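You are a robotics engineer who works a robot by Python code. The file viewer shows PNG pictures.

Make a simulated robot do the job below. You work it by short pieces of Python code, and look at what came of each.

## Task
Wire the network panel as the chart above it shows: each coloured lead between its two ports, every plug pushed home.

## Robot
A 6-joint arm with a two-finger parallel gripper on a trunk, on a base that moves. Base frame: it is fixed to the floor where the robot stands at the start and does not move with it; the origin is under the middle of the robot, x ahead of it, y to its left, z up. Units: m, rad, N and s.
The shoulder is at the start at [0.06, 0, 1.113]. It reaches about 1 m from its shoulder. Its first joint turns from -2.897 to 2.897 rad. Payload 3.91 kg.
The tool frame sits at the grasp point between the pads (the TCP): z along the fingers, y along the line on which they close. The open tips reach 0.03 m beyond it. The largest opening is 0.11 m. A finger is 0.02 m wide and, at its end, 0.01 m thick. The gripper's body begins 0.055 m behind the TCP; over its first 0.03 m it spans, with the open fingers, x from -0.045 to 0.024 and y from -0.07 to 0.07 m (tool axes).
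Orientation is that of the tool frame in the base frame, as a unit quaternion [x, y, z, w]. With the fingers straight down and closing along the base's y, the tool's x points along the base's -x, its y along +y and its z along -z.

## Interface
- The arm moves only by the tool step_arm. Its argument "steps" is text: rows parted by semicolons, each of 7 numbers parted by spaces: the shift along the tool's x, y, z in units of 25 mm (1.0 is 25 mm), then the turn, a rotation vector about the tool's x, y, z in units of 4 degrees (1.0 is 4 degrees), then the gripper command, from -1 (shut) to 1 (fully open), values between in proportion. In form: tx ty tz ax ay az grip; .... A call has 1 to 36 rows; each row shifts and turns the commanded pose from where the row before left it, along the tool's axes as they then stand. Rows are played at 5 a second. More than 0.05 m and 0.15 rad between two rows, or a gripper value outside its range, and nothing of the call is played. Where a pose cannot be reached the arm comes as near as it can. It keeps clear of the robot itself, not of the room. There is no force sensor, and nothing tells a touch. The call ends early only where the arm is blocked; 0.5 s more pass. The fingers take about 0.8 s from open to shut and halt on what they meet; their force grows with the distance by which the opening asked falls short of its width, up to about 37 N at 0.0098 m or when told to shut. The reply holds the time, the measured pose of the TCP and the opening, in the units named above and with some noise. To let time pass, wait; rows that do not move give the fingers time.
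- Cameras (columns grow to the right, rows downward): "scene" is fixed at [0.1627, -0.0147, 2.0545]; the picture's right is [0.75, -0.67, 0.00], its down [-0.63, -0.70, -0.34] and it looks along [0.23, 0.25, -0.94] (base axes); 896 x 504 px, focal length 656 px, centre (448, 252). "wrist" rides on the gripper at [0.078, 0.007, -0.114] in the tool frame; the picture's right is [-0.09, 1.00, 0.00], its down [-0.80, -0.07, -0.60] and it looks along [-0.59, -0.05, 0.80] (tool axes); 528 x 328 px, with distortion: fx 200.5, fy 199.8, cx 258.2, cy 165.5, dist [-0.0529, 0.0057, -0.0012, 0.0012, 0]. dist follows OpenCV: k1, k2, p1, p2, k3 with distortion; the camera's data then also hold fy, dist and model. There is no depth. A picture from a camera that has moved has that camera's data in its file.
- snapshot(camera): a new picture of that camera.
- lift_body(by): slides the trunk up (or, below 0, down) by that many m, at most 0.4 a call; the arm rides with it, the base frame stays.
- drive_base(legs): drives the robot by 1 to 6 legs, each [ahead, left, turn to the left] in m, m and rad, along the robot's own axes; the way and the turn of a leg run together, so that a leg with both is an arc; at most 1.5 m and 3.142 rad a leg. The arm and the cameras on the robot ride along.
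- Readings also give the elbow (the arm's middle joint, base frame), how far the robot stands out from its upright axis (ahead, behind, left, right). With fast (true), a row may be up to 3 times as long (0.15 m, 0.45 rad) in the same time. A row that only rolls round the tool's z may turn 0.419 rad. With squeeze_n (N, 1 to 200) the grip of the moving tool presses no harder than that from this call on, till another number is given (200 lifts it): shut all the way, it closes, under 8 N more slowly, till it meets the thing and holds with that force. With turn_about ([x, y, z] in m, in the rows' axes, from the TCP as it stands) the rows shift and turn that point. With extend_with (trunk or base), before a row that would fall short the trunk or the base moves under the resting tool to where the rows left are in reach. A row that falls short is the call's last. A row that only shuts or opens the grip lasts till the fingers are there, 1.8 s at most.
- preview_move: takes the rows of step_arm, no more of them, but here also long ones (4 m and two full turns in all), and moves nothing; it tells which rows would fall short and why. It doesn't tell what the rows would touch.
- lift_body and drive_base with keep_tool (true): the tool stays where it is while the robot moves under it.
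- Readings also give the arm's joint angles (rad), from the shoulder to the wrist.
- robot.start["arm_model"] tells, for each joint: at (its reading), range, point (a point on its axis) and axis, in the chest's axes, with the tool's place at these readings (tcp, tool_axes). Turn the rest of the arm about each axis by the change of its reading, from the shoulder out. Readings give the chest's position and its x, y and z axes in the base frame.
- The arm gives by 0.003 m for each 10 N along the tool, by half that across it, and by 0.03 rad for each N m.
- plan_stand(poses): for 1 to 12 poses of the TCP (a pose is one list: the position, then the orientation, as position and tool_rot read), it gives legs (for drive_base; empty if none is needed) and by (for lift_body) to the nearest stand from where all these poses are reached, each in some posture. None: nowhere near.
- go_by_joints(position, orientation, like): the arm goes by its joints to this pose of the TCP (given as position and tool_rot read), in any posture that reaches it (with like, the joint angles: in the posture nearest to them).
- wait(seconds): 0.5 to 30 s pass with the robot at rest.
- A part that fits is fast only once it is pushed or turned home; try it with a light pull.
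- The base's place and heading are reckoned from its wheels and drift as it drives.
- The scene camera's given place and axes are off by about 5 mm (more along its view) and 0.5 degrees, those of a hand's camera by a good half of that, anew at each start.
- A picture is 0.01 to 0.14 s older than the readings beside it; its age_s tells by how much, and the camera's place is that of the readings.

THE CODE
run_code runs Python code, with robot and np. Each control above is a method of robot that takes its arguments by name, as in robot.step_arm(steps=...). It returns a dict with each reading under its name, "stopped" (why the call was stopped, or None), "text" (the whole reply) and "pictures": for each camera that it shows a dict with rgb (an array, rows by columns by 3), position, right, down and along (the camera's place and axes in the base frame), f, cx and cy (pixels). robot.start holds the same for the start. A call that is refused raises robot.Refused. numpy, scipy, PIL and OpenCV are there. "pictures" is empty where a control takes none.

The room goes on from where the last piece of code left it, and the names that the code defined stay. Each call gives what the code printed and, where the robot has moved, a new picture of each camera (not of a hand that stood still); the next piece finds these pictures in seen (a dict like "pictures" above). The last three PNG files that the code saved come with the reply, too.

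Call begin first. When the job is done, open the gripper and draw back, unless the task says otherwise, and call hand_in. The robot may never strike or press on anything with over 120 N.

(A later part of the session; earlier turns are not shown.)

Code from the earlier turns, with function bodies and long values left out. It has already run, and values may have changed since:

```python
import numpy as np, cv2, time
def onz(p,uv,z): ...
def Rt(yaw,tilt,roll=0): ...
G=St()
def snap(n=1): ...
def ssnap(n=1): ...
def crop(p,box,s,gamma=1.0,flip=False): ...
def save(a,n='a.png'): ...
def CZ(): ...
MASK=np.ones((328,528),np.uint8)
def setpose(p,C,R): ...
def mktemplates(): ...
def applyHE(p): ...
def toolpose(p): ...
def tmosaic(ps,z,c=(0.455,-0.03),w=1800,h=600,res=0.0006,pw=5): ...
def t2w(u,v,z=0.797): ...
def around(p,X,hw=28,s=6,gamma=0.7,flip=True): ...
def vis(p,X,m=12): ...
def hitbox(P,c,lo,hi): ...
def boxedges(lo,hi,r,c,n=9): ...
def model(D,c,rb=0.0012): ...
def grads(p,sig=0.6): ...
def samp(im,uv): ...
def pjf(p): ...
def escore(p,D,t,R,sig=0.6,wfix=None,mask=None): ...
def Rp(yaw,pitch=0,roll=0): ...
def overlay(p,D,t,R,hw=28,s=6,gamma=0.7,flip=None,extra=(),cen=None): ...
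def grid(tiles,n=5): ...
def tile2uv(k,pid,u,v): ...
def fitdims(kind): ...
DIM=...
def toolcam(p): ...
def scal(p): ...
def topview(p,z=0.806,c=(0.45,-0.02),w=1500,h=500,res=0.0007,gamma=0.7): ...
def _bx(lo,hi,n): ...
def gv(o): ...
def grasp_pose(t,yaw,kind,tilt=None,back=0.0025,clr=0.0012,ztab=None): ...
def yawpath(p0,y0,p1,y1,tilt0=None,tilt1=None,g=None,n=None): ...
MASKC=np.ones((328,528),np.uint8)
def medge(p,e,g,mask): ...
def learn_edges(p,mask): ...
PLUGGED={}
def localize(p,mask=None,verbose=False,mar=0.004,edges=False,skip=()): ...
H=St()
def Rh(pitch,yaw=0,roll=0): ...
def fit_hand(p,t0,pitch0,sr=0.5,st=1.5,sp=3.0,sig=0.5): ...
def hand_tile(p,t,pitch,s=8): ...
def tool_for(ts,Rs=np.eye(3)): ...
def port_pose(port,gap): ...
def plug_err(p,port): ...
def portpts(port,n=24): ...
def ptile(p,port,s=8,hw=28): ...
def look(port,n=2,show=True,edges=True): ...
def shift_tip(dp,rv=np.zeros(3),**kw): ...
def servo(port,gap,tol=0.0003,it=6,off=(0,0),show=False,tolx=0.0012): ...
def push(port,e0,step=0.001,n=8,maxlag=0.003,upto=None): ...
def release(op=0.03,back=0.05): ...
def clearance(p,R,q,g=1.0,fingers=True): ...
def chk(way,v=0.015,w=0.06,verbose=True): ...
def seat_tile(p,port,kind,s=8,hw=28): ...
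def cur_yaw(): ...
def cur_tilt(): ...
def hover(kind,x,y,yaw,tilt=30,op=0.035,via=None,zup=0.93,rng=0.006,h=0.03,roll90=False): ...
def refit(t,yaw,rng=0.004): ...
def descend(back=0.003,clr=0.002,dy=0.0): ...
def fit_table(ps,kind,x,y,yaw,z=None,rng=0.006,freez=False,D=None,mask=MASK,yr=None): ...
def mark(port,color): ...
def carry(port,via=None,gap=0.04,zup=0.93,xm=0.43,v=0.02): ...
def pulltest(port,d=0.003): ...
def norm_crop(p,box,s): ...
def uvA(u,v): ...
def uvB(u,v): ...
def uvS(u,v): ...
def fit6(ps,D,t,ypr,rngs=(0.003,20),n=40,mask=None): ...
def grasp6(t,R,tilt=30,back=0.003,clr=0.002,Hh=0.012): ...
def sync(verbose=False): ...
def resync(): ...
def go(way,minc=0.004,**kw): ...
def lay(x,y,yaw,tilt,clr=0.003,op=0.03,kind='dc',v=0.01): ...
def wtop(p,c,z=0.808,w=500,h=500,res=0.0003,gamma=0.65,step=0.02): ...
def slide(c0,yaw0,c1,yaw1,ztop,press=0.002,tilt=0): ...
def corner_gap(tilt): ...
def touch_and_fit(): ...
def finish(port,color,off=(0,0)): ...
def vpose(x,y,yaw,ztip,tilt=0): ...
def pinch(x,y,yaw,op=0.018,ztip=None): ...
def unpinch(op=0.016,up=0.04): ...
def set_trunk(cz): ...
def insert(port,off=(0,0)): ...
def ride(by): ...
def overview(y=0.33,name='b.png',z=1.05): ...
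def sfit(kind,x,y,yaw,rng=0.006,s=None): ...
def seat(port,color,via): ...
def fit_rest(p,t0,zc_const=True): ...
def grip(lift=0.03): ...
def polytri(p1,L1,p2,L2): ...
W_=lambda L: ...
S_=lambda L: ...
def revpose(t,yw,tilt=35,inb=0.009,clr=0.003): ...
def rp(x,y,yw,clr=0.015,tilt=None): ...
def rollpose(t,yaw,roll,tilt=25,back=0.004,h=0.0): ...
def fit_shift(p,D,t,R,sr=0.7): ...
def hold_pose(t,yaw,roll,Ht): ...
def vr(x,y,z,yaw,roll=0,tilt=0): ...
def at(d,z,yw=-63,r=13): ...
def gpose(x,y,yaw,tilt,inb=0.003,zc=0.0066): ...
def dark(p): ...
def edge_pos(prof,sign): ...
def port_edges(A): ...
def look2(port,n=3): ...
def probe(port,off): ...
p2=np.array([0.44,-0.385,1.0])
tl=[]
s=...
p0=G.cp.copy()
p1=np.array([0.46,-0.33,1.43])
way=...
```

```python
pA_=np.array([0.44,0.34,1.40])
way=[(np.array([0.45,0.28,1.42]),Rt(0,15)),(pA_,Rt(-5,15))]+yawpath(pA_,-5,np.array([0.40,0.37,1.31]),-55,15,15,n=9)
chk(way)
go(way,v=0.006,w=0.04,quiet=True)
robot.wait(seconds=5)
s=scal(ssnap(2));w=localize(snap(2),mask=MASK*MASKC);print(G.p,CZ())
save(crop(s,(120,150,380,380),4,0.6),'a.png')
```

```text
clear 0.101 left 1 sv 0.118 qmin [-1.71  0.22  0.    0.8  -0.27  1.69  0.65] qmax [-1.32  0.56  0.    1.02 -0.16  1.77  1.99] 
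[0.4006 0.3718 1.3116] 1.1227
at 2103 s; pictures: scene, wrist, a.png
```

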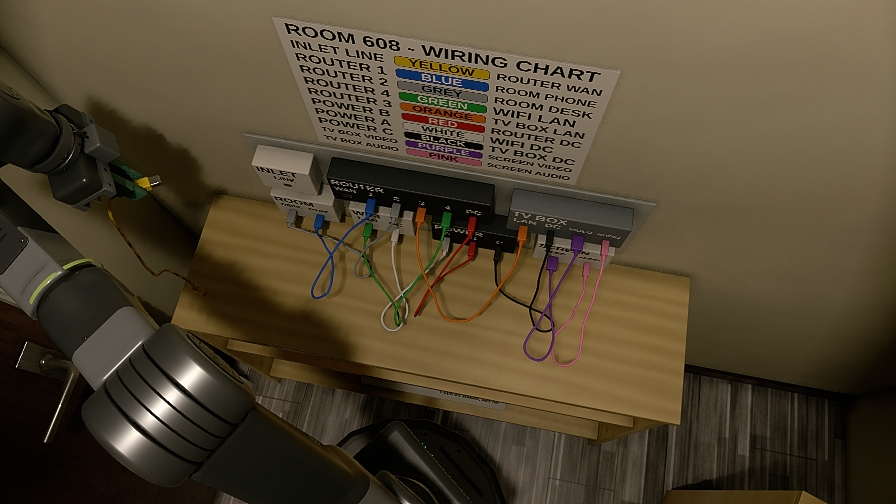

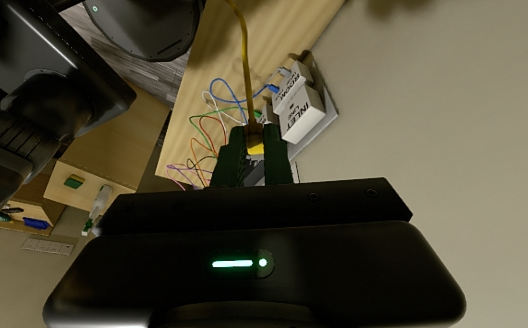

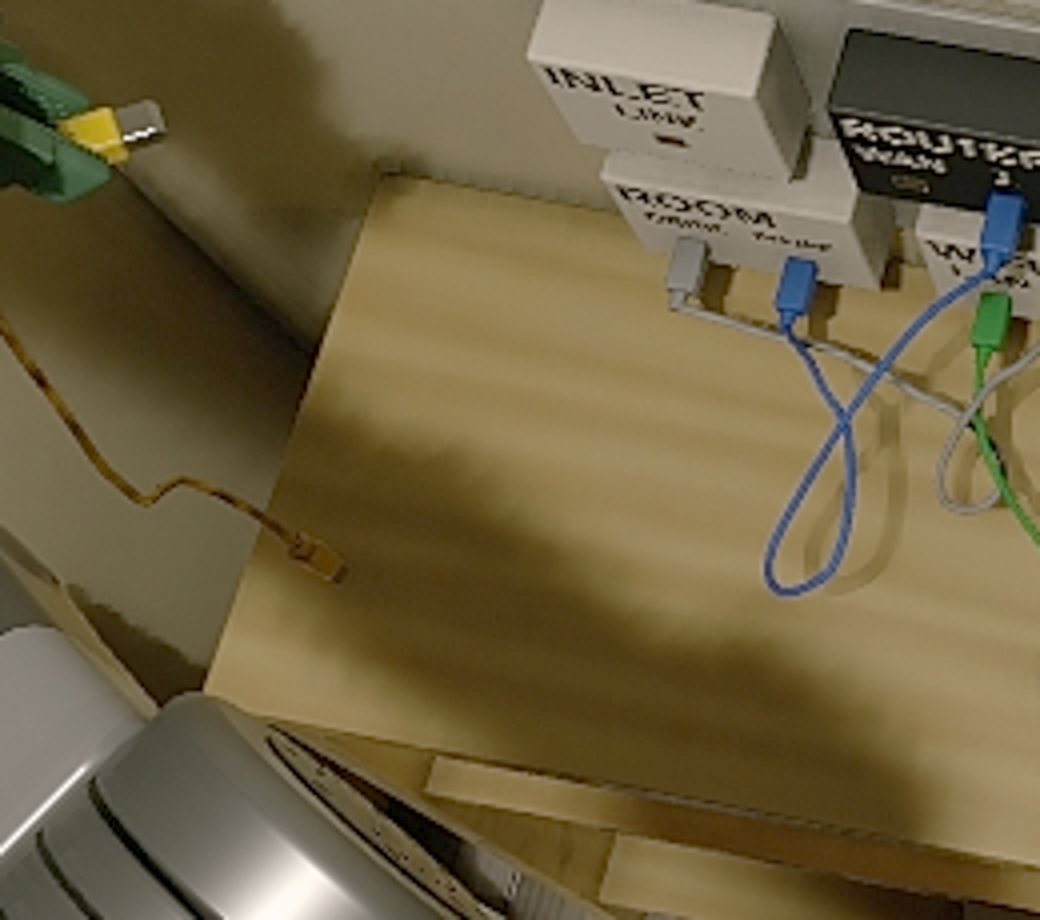

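```python
for zz in (0.86,0.88,0.90): print(onz(s,(204,293),zz))
ride(-0.06);resync();robot.wait(seconds=3)
s=scal(ssnap(2));print(G.p,CZ())
save(crop(s,(140,200,340,360),5,0.55),'a.png')
```

```text
[0.374  0.4224 0.86  ]
[0.3698 0.4136 0.88  ]
[0.3656 0.4047 0.9   ]
[0.4001 0.3726 1.2523] 1.0667
at 2107 s; pictures: scene, wrist, a.png
```

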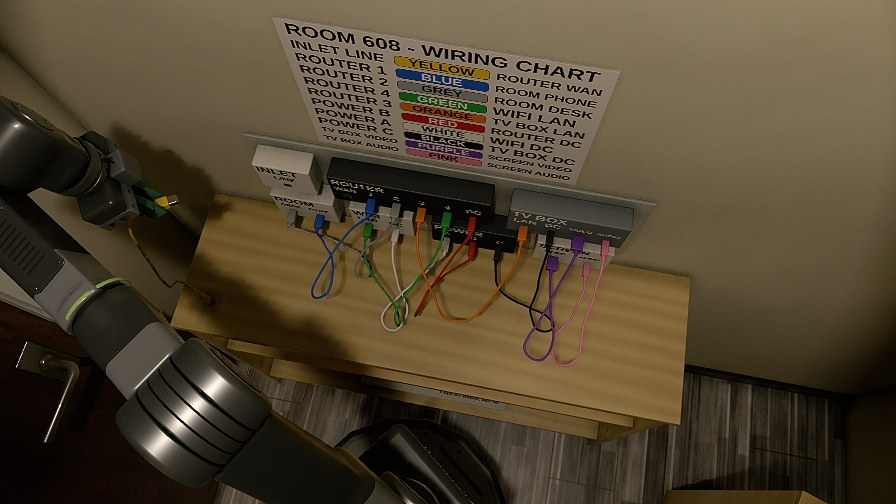

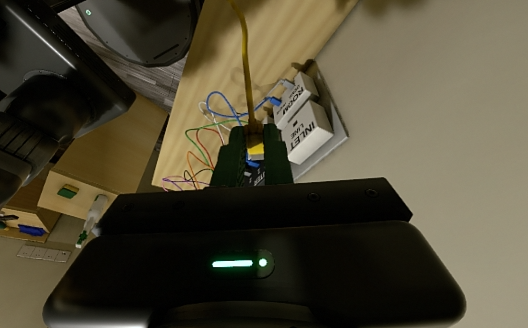

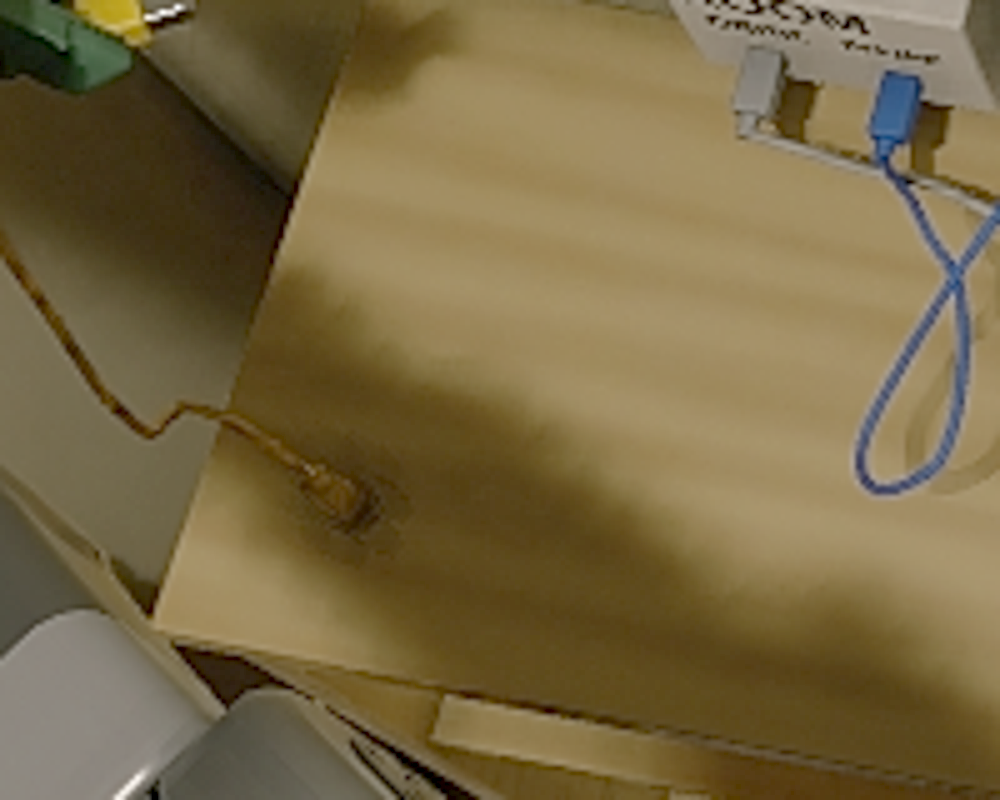

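```python
way=[(np.array([0.40,0.368,1.243]),Rt(-55,15)),(np.array([0.41,0.335,1.228]),Rt(-55,15)),(np.array([0.425,0.285,1.185]),Rt(-50,16))]
way2=[(np.array([0.44,0.235,1.135]),Rt(-35,18)),(np.array([0.455,0.19,1.085]),Rt(-10,20))]
chk(way+way2)
tl=[]
go(way,v=0.004,w=0.03,quiet=True)
s=scal(ssnap(2));tl.append(crop(s,(160,190,360,360),4,0.55))
set_trunk(0.92)
go(way2,v=0.005,w=0.04,quiet=True)
s=scal(ssnap(2));tl.append(crop(s,(160,190,360,360),4,0.55))
save(grid(tl),'a.png')
```

```text
clear 0.077 plug R1 10 sv 0.112 qmin [-1.7   0.38  0.    0.96 -0.37  0.86  1.16] qmax [-1.4   0.56  0.    1.73 -0.24  1.73  2.  ] 
trunk 0.9174 [-1.578  0.436  0.     0.892 -0.283  1.873  1.733]
at 2124 s; pictures: scene, wrist, a.png
```

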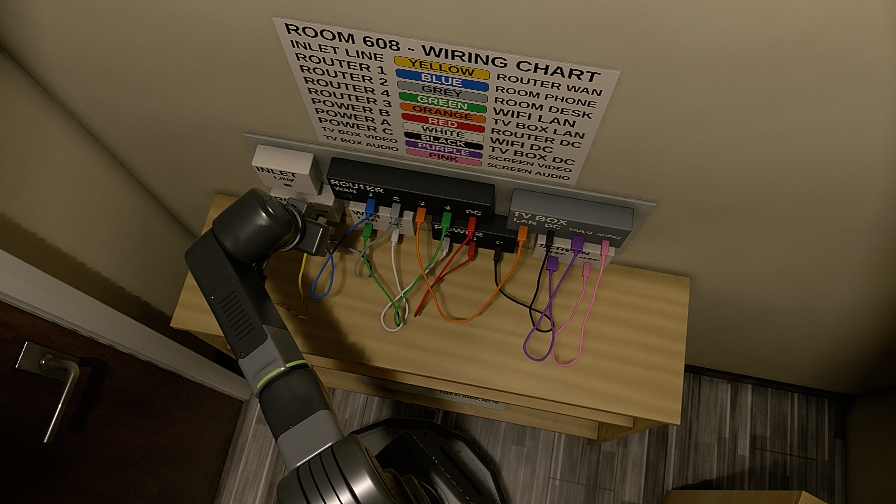

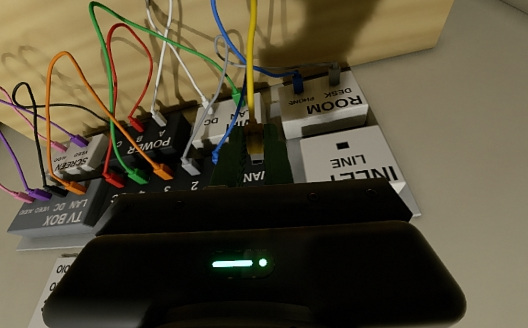

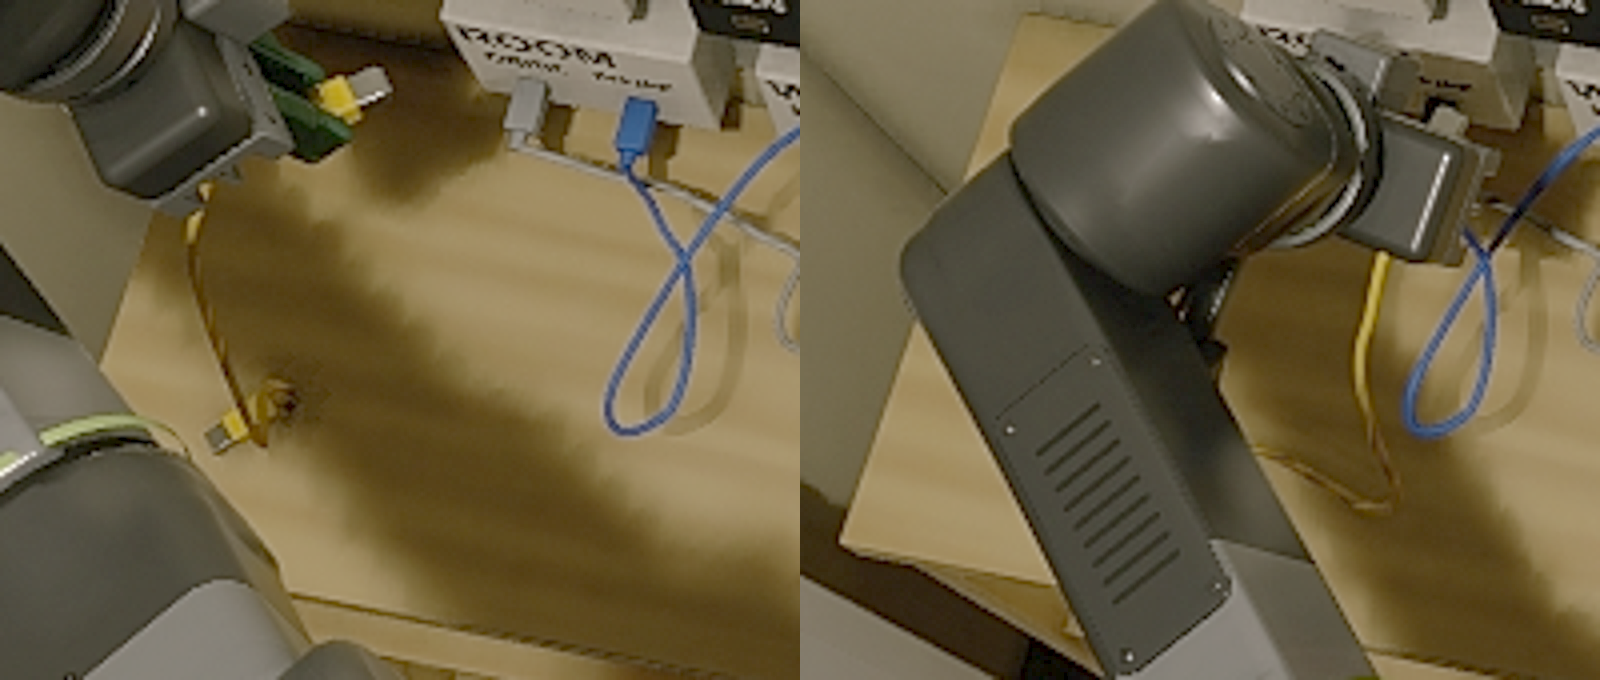

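```python
set_trunk(0.81)
tl=[carry('WAN',via=[(np.array([0.465,0.17,1.055]),Rt(0,22))],v=0.008)]
r=H.chk
assert np.linalg.norm(r[0]-H.t)<0.0012 and abs(r[1]-H.pitch)<3
probe('WAN',(0.0,0.012));print(H.t)
pB,e,a=servo('WAN',0.008,tol=0.0005);tl.append(ptile(pB,'WAN',6))
tl+=finish('WAN','yellow')
save(grid(tl),'a.png')
```

```text
trunk 0.8112 [-1.405  0.225  0.     1.147 -0.286  1.564  0.922]
loc 10 0 rms 0.38 [0.19 0.04 0.49] [ 0.07 -0.07  0.06]
['lRDC', 'lDESK', 'lPA', 'lPB', 't7', 't8', 't11', 't12', 's_lWDC0', 's_lWDC1'] 19
in hand 0.0136 [-0.0153 -0.0002  0.0333] pitch 0.3 score 0.242 change [ 0.08 -0.06 -0.18  0.15]
servo 2 tip err [-4.41  0.56 12.13] ang [ 0.1 -0.2  0.2] sd [0.05 0.06 0.05] n 21 16 rms 0.8
probe -3.5/0.1 -2.6/0.2 -2.0/0.6 -1.9/1.5 -1.9/2.5 -1.9/3.5
along-ray correction 1.8 mm
[-0.016  -0.0001  0.035 ]
servo 2 tip err [-8.38  0.34  0.15] ang [ 0.1 -0.2  0.2] sd [0.06 0.06 0.05] n 19 17 rms 0.6
servo 3 tip err [-2.45  0.23 -0.09] ang [ 0.1 -0.2  0.3] sd [0.07 0.08 0.07] n 17 15 rms 1.1
depth/lag -1.4/0.2(0.1,0.2) -0.1/0.0(0.1,-0.2) 1.2/-0.1(0.2,-0.5) 1.6/0.7(0.5,-0.6) 2.6/0.9(0.2,-0.5) 3.3/1.4(0.2,-0.6) 5.6/0.8(0.2,-0.6) 6.4/1.5(0.1,-0.6) 6.7/2.8(0.2,-0.6) 7.5/3.7(0.2,-0.6) 8.1/4.6(0.1,-0.6) 10.7/3.6(0.2,-0.7) 12.5/3.5(0.2,-0.8) 12.6/5.0(0.2,-0.8) 12.6/6.6(0.2,-0.8)
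in hand [-0.0161 -0.0002  0.0347] pitch 1.0 change [-0.05 -0.12  0.03  0.48] ang [-0.   0.9  0.1] n 19 16
home
pull test: 12.6 -> 11.2 -> 12.5
at 2165 s; pictures: scene, wrist, a.png
```

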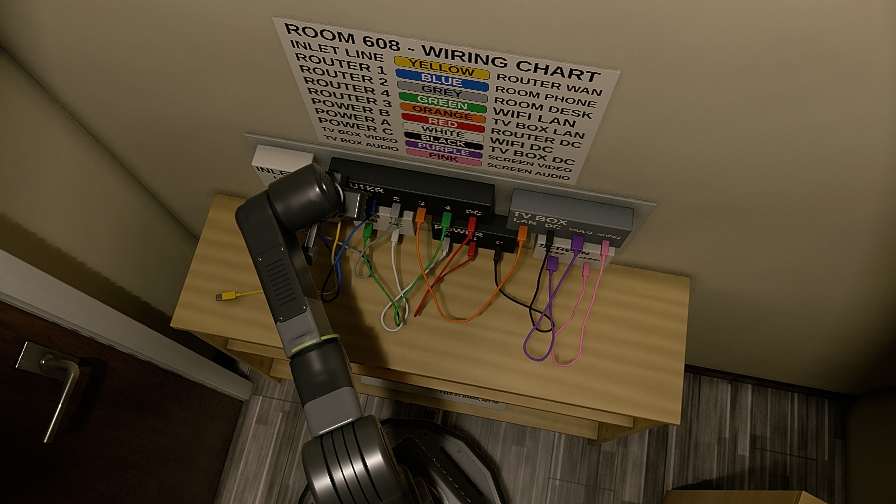

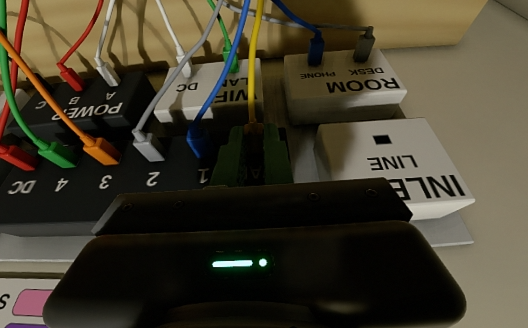

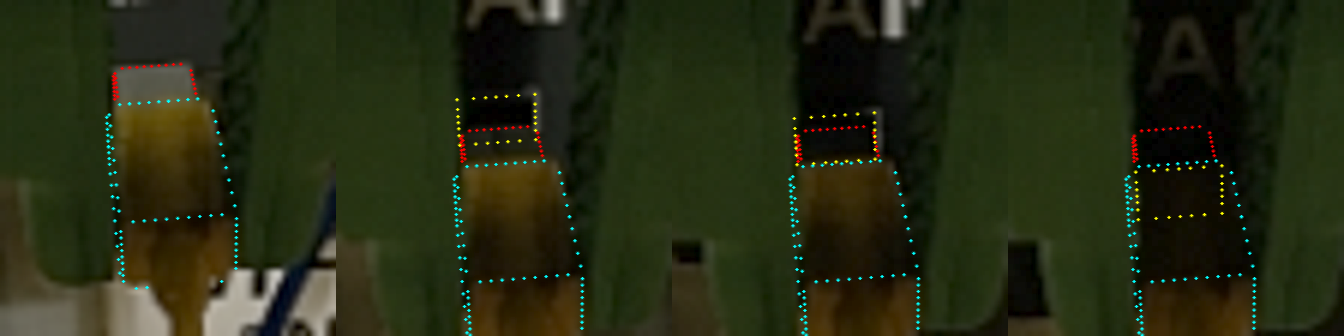

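```python
def steps(port,ds):
    out=[]
    for d_ in ds:
        if d_: shift_tip(np.array([d_,0,0]),v=0.002)
        p,e,a=look(port,n=2,show=False);lag=G.cp[0]-H.c0-e[0]
        out.append('%.1f/%.1f(n%d,a%.1f)'%(e[0]*1e3,lag*1e3,p['nloc'],np.degrees(a[1])))
    print(' '.join(out));return p,e,lag
p,e,lag=steps('WAN',[0,0.002,0.002,0.0015,0.001])
print(fit_hand(p,H.t,H.pitch,sr=1.5))
shift_tip(np.array([-(lag-0.0005),0,0]),v=0.003)
p,e,lag=steps('WAN',[0,-0.0007,-0.0007,-0.0007,-0.0005])
print(fit_hand(p,H.t,H.pitch,sr=1.5))
```

```text
12.5/0.5(n19,a0.1) 12.5/2.5(n19,a0.2) 12.6/4.5(n19,a0.6) 12.6/6.0(n20,a0.9) 12.6/7.0(n20,a1.0)
(array([-0.016 , -0.001 ,  0.0348]), np.float64(0.8687446499826721), np.float64(0.17325374907731408), array([-0.0778, -0.9281,  0.1178,  0.4344]))
12.6/0.5(n19,a0.1) 12.6/-0.2(n19,a0.1) 12.6/-0.9(n19,a0.1) 12.6/-1.6(n19,a-0.0) 12.6/-2.1(n19,a-0.2)
(array([-0.0159, -0.0003,  0.035 ]), np.float64(-0.21613618041811933), np.float64(0.17554567888189432), array([-0.0476, -0.2023,  0.0706, -0.1081]))
at 2174 s; pictures: scene, wrist
```

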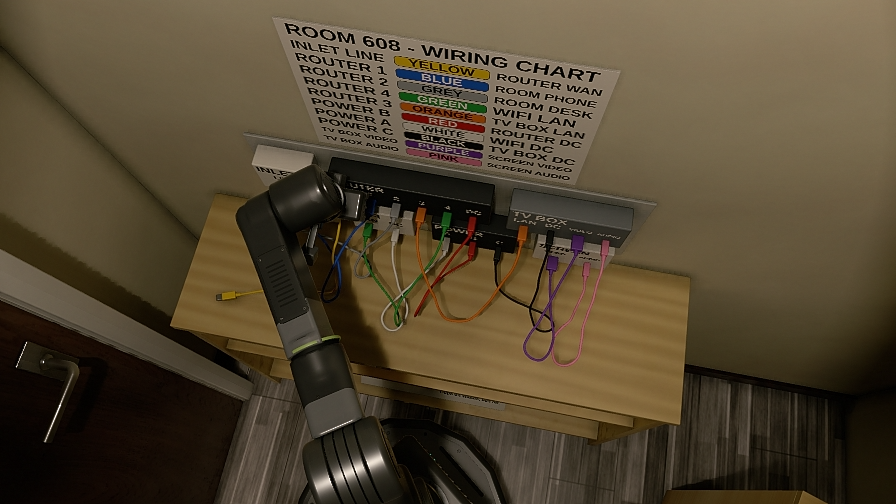

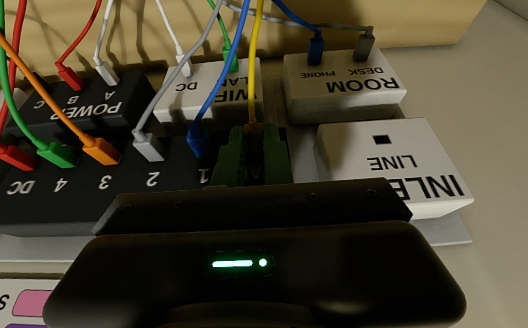

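```python
p,e,lag=steps('WAN',[0.004,0.004])
shift_tip(np.array([-(lag-0.001),0,0]),v=0.003)
release(op=0.027);mark('WAN','yellow')
p1=localize(snap(3),mask=MASKC*MASK);tl=[seat_tile(p1,'WAN','rj',6)];print('plugged',len(PLUGGED))
go([(np.array([0.46,0.22,1.10]),Rt(0,18)),(np.array([0.43,0.38,1.07]),Rt(0,10)),(np.array([0.39,0.43,0.97]),Rt(0,4)),(np.array([0.385,0.46,0.93]),Rt(0,3))],quiet=True)
pb=localize(snap(3),mask=MASK*MASKC);s=scal(ssnap(3));H.s=s
save(grid(tl+[wtop(pb,(0.39,0.37),z=0.81,w=650,h=650,res=0.00025,step=0.02,gamma=0.55),topview(s,c=(0.45,0.28),w=800,h=650,res=0.0005)]),'b.png')
```

```text
12.5/2.0(n19,a0.5) 12.6/5.9(n20,a1.0)
plugged 19
at 2184 s; pictures: scene, wrist
```

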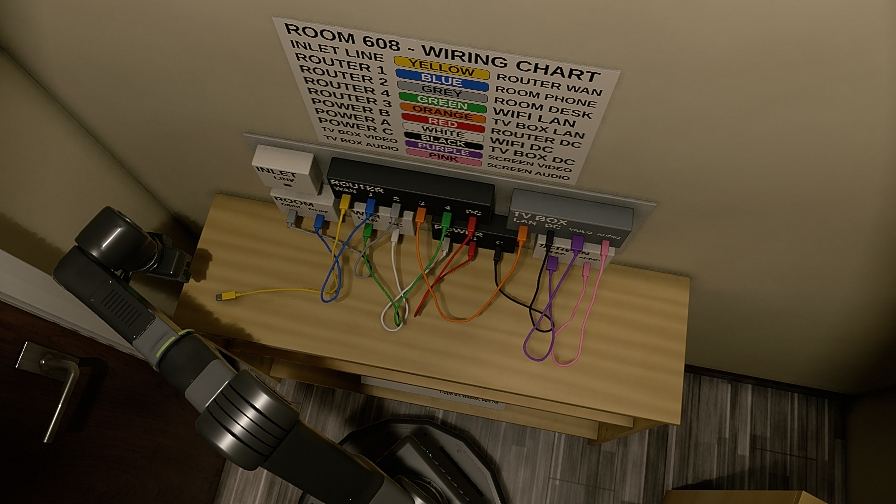

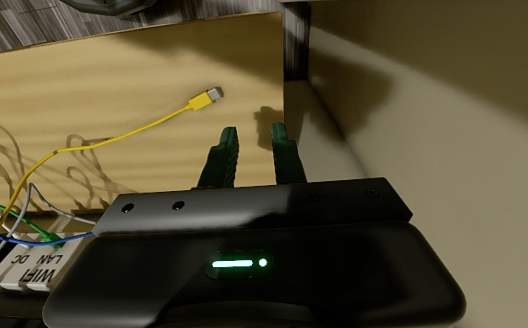

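```python
c=onz(s,(222,296),0.81);print(c)
t,y1,sc=fit_table([pb],'rj',c[0],c[1],115,rng=0.006);print(t,y1,sc)
t6,a6,sc=fit6([pb,s],DIM['rj'],t,(y1,0,0),rngs=(0.002,8));print(t6,a6,sc)
save(grid([overlay(pb,DIM['rj'],t6,Rp(*a6),35,8),wtop(pb,(0.39,0.37),z=0.81,w=560,h=560,res=0.0003,step=0.02,gamma=0.55)]),'a.png')
save(topview(s,c=(0.45,0.28),w=800,h=650,res=0.0005),'c.png')
```

```text
[0.3854 0.4073 0.81  ]
[0.385  0.4066 0.806 ] 111.50695946708241 0.2886509915278269
[0.3845 0.4072 0.8076] [111.655    1.6589  -2.2733] 0.30011056986263024
at 2184 s; pictures: a.png, c.png
```

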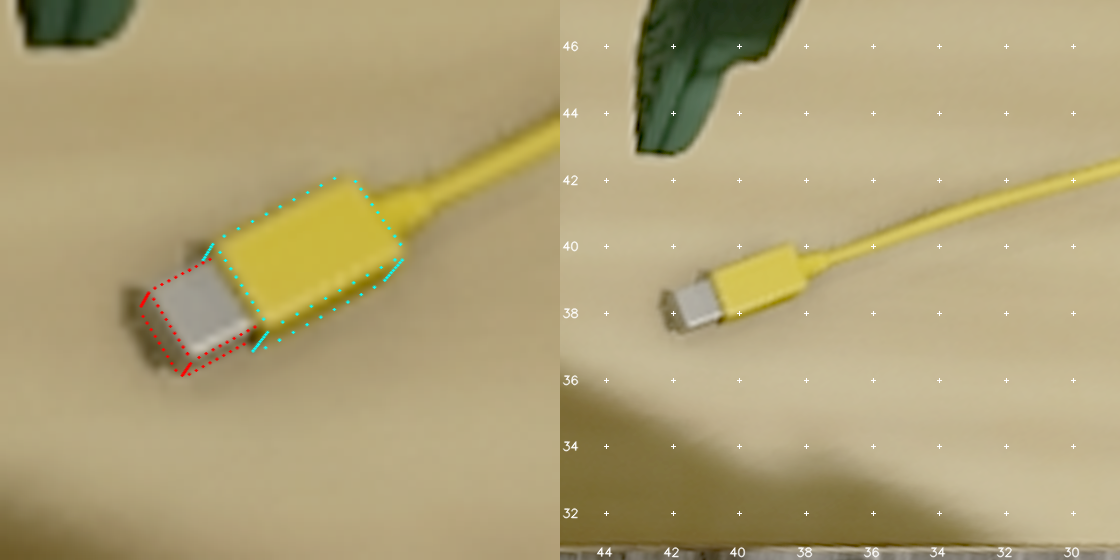

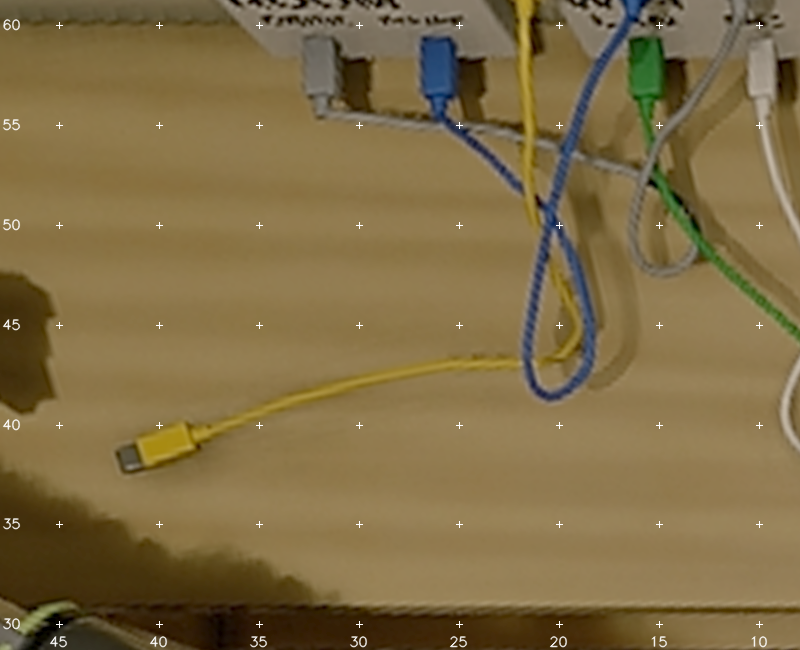

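```python
tl=[hover('rj',t[0],t[1],y1,tilt=24,op=0.028,zup=0.94,rng=0.003)]
tl.append(descend(back=0.004,clr=0.003))
tl+=grip(lift=0.03)
print(H.t,H.pitch,G.open)
save(grid(tl),'a.png')
```

```text
fit [0.3828 0.41   0.806 ] yaw 110.1 score 0.267 moved [-2.2  3.3] -1.4
fit [0.3827 0.4097 0.806 ] yaw 109.2 score 0.268 moved [-0.1 -0.3] -0.9
left to go [-1.1 -1.3 -1.7]
fit [0.3825 0.4083 0.806 ] yaw 109.9 score 0.277 moved [-0.2 -1.3] 0.7
corner z 0.8035 plug in tool [-0.0109 -0.0006  0.0341]
resting: corner z 0.8014 plug in tool [-0.0117 -0.0003  0.0333] yaw off 0.5 score 0.268
free pitch -2.5 score 0.271 [-0.0118 -0.0003  0.0333]
PITCHED
shut 0.0137 [-0.0114 -0.      0.0335] pitch -2.2 score 0.270
lifted 0.0137 [-0.0113 -0.0002  0.0335] pitch -1.7 score 0.278
[-0.0115 -0.0001  0.0334] -2.5255713514884324 0.0137
at 2197 s; pictures: scene, wrist, a.png
```

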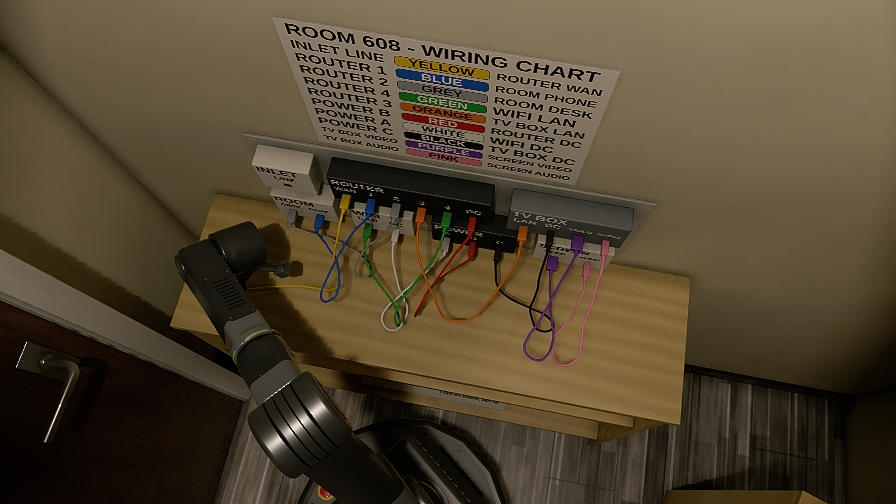

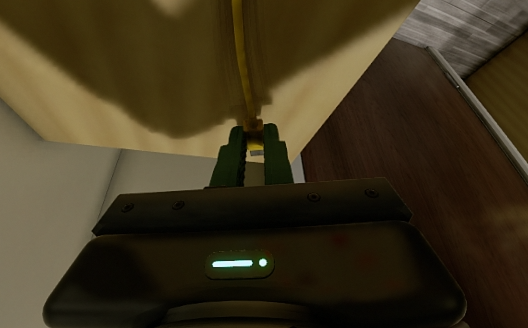

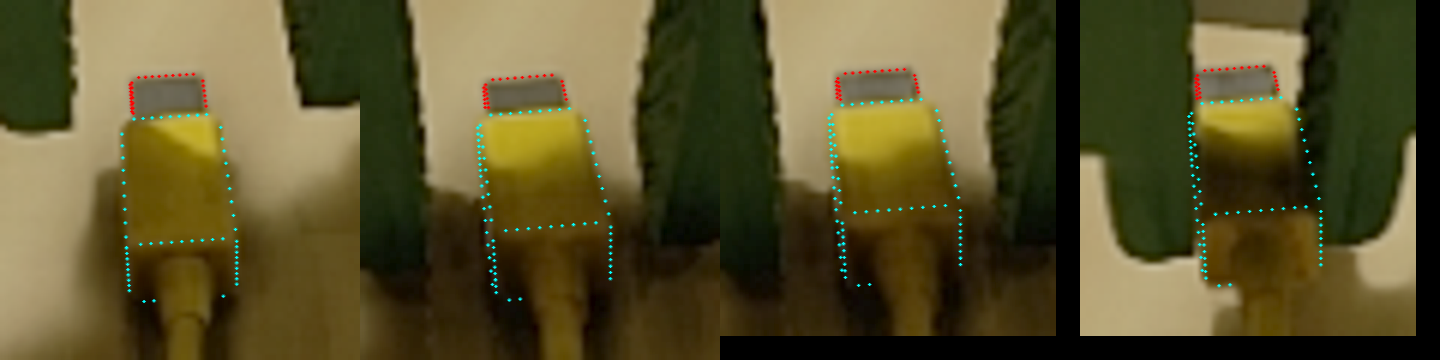

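```python
H.pitch=-1.3
p0=G.cp.copy();y0=cur_yaw()
p1=np.array([0.39,0.395,0.93]);p2=np.array([0.40,0.37,1.04])
via=[(p1,Rt(y0-12,18))]+yawpath(p1,y0-12,p2,15,18,18,n=13)+[(np.array([0.45,0.29,1.05]),Rt(0,23))]
chk(via+[port_pose('LINE',0.04),port_pose('LINE',-0.012)])
tl=[carry('LINE',via=via,v=0.01)]
save(grid(tl),'a.png')
```

```text
clear 0.003 boxes 9 sv 0.126 qmin [-1.7   0.33  0.    1.03 -0.34  1.15 -1.1 ] qmax [-1.42  0.51  0.    1.28  0.36  1.47  0.94] 
loc 17 0 rms 0.48 [ 0.45 -0.34  0.61] [ 0.1  -0.05  0.03]
['lR2', 'lR3', 'lR4', 'lPHONE', 'lWLAN', 'lPA', 'lPB', 'lPC', 't9', 't10', 't11', 't12', 't13', 's_lWLAN3', 's_lWLAN4', 's_t102', 's_t103'] 14
in hand 0.0137 [-0.011   0.0001  0.0336] pitch -0.4 score 0.264 change [0.02 0.16 0.71 0.44]
at 2205 s; pictures: scene, wrist, a.png
```

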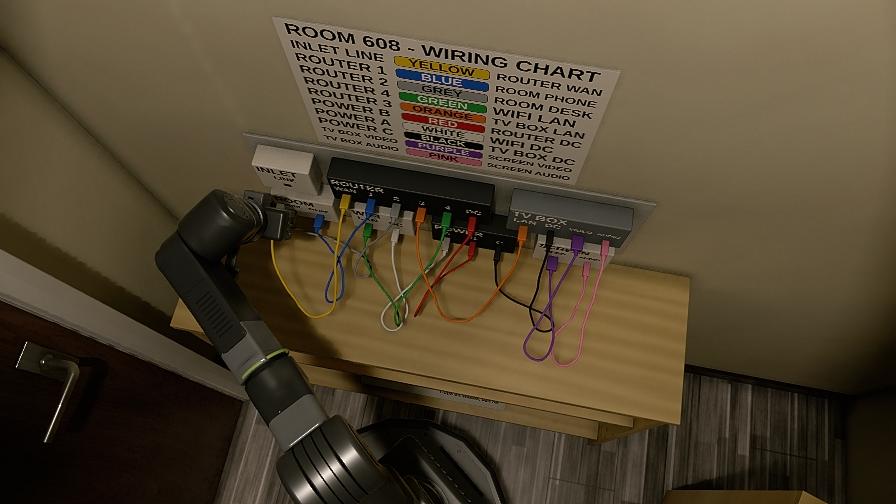

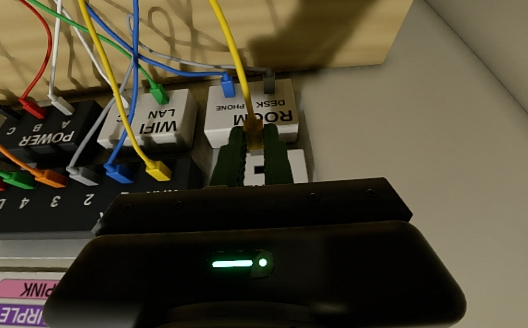

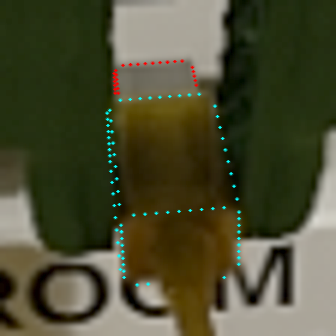

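```python
H.t=np.array([-0.0113,-0.0001,0.0336]);H.pitch=-0.6
pB,e,a=servo('LINE',0.010,tol=0.0005);tl=[ptile(pB,'LINE',6)]
tl+=finish('LINE','yellow')
save(grid(tl),'a.png')
```

```text
servo 1 tip err [-9.39 -0.47 -0.05] ang [-0.1 -0.2  0.1] sd [0.1  0.06 0.12] n 16 11 rms 0.6
servo 4 tip err [-2.14 -0.12  0.08] ang [-0.1 -0.2  0. ] sd [0.1  0.07 0.11] n 16 11 rms 0.7
depth/lag -1.3/0.3(-1.1,0.4) 0.4/-0.1(-1.0,-0.2) 0.8/0.6(-0.8,-0.3) 1.9/0.8(-0.4,-0.4) 2.7/1.2(-0.5,-0.4) 3.1/2.0(-0.4,-0.4) 5.2/1.5(-0.4,-0.4) 6.1/2.1(-0.4,-0.4) 7.0/2.8(-0.4,-0.4) 7.9/3.5(-0.3,-0.4) 10.8/2.2(-0.0,-0.4) 12.0/2.6(-0.1,-0.4) 12.1/4.1(-0.1,-0.4) 12.2/5.7(-0.1,-0.4) 12.2/7.2(-0.0,-0.4)
in hand [-0.0114 -0.0001  0.0332] pitch -0.2 change [-0.29 -0.04 -0.22  0.2 ] ang [-0.2  1.4  0.1] n 17 11
home
pull test: 12.1 -> 12.1 -> 12.2
released; plugged: 20
at 2234 s; pictures: scene, wrist, a.png
```

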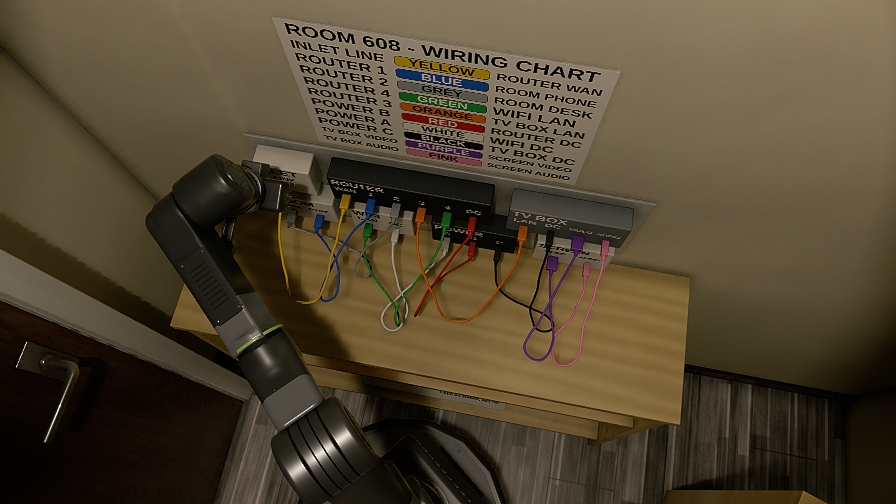

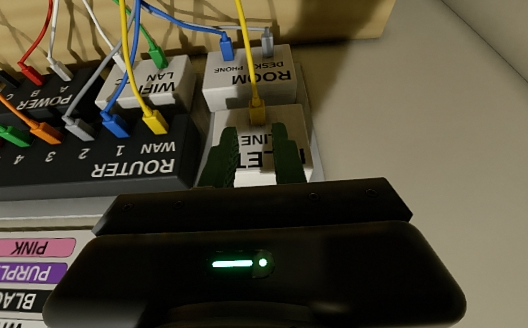

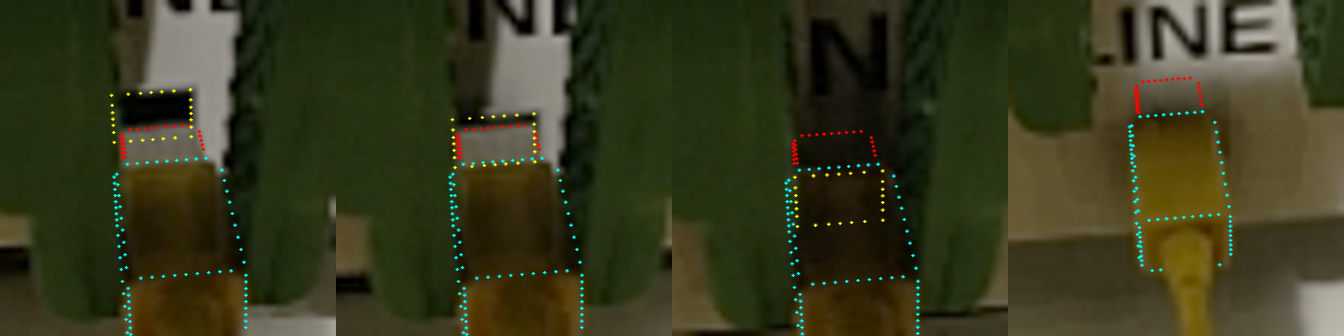

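```python
print(PLUGGED)
go([(np.array([0.47,0.27,1.10]),Rt(0,15),gv(0.06))],quiet=True)
set_trunk(0.88)
INS=[]
for y in (0.30,0.21,0.12,0.03,-0.06,-0.15,-0.24,-0.31):
    go([(np.array([0.47,y,1.10]),Rt(0,12))],quiet=True,v=0.025)
    p=localize(snap(4),mask=MASK,verbose=True);INS.append(p)
save(np.vstack([np.hstack([crop(q,(0,0,528,230),1.8,0.7,True) for q in INS[i:i+2]]) for i in (0,2,4,6)]),'a.png')
```

```text
{'SAUD': 'pink', 'TAUD': 'pink', 'SVID': 'purple', 'TVID': 'purple', 'PC': 'black', 'TDC': 'black', 'TLAN': 'orange', 'PB': 'red', 'RDC': 'red', 'WDC': 'white', 'PA': 'white', 'WLAN': 'green', 'R4': 'green', 'R3': 'orange', 'PHONE': 'blue', 'R1': 'blue', 'DESK': 'grey', 'R2': 'grey', 'WAN': 'yellow', 'LINE': 'yellow'}
trunk 0.8791 [-1.457  0.375  0.     1.077 -0.188  1.503  0.81 ]
loc 16 0 rms 0.36 [0.33 0.59 0.78] [ 0.02 -0.1   0.03]
loc 9 0 rms 0.42 [ 0.75 -0.1   0.63] [ 0.07 -0.15  0.01]
loc 13 0 rms 0.33 [0.12 0.04 1.  ] [ 0.09 -0.13  0.  ]
loc 22 0 rms 0.50 [0.15 0.47 0.72] [ 0.13 -0.12 -0.  ]
loc 14 0 rms 0.62 [ 0.73 -0.36 -0.61] [ 0.09 -0.02  0.09]
loc 9 0 rms 0.49 [1.15 1.12 0.13] [ 0.07 -0.02  0.12]
loc 8 0 rms 0.44 [-0.55 -0.53 -0.41] [ 0.09 -0.06  0.07]
loc 8 0 rms 0.49 [0.71 0.76 0.16] [ 0.12 -0.03  0.04]
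at 2252 s; pictures: scene, wrist, a.png
```

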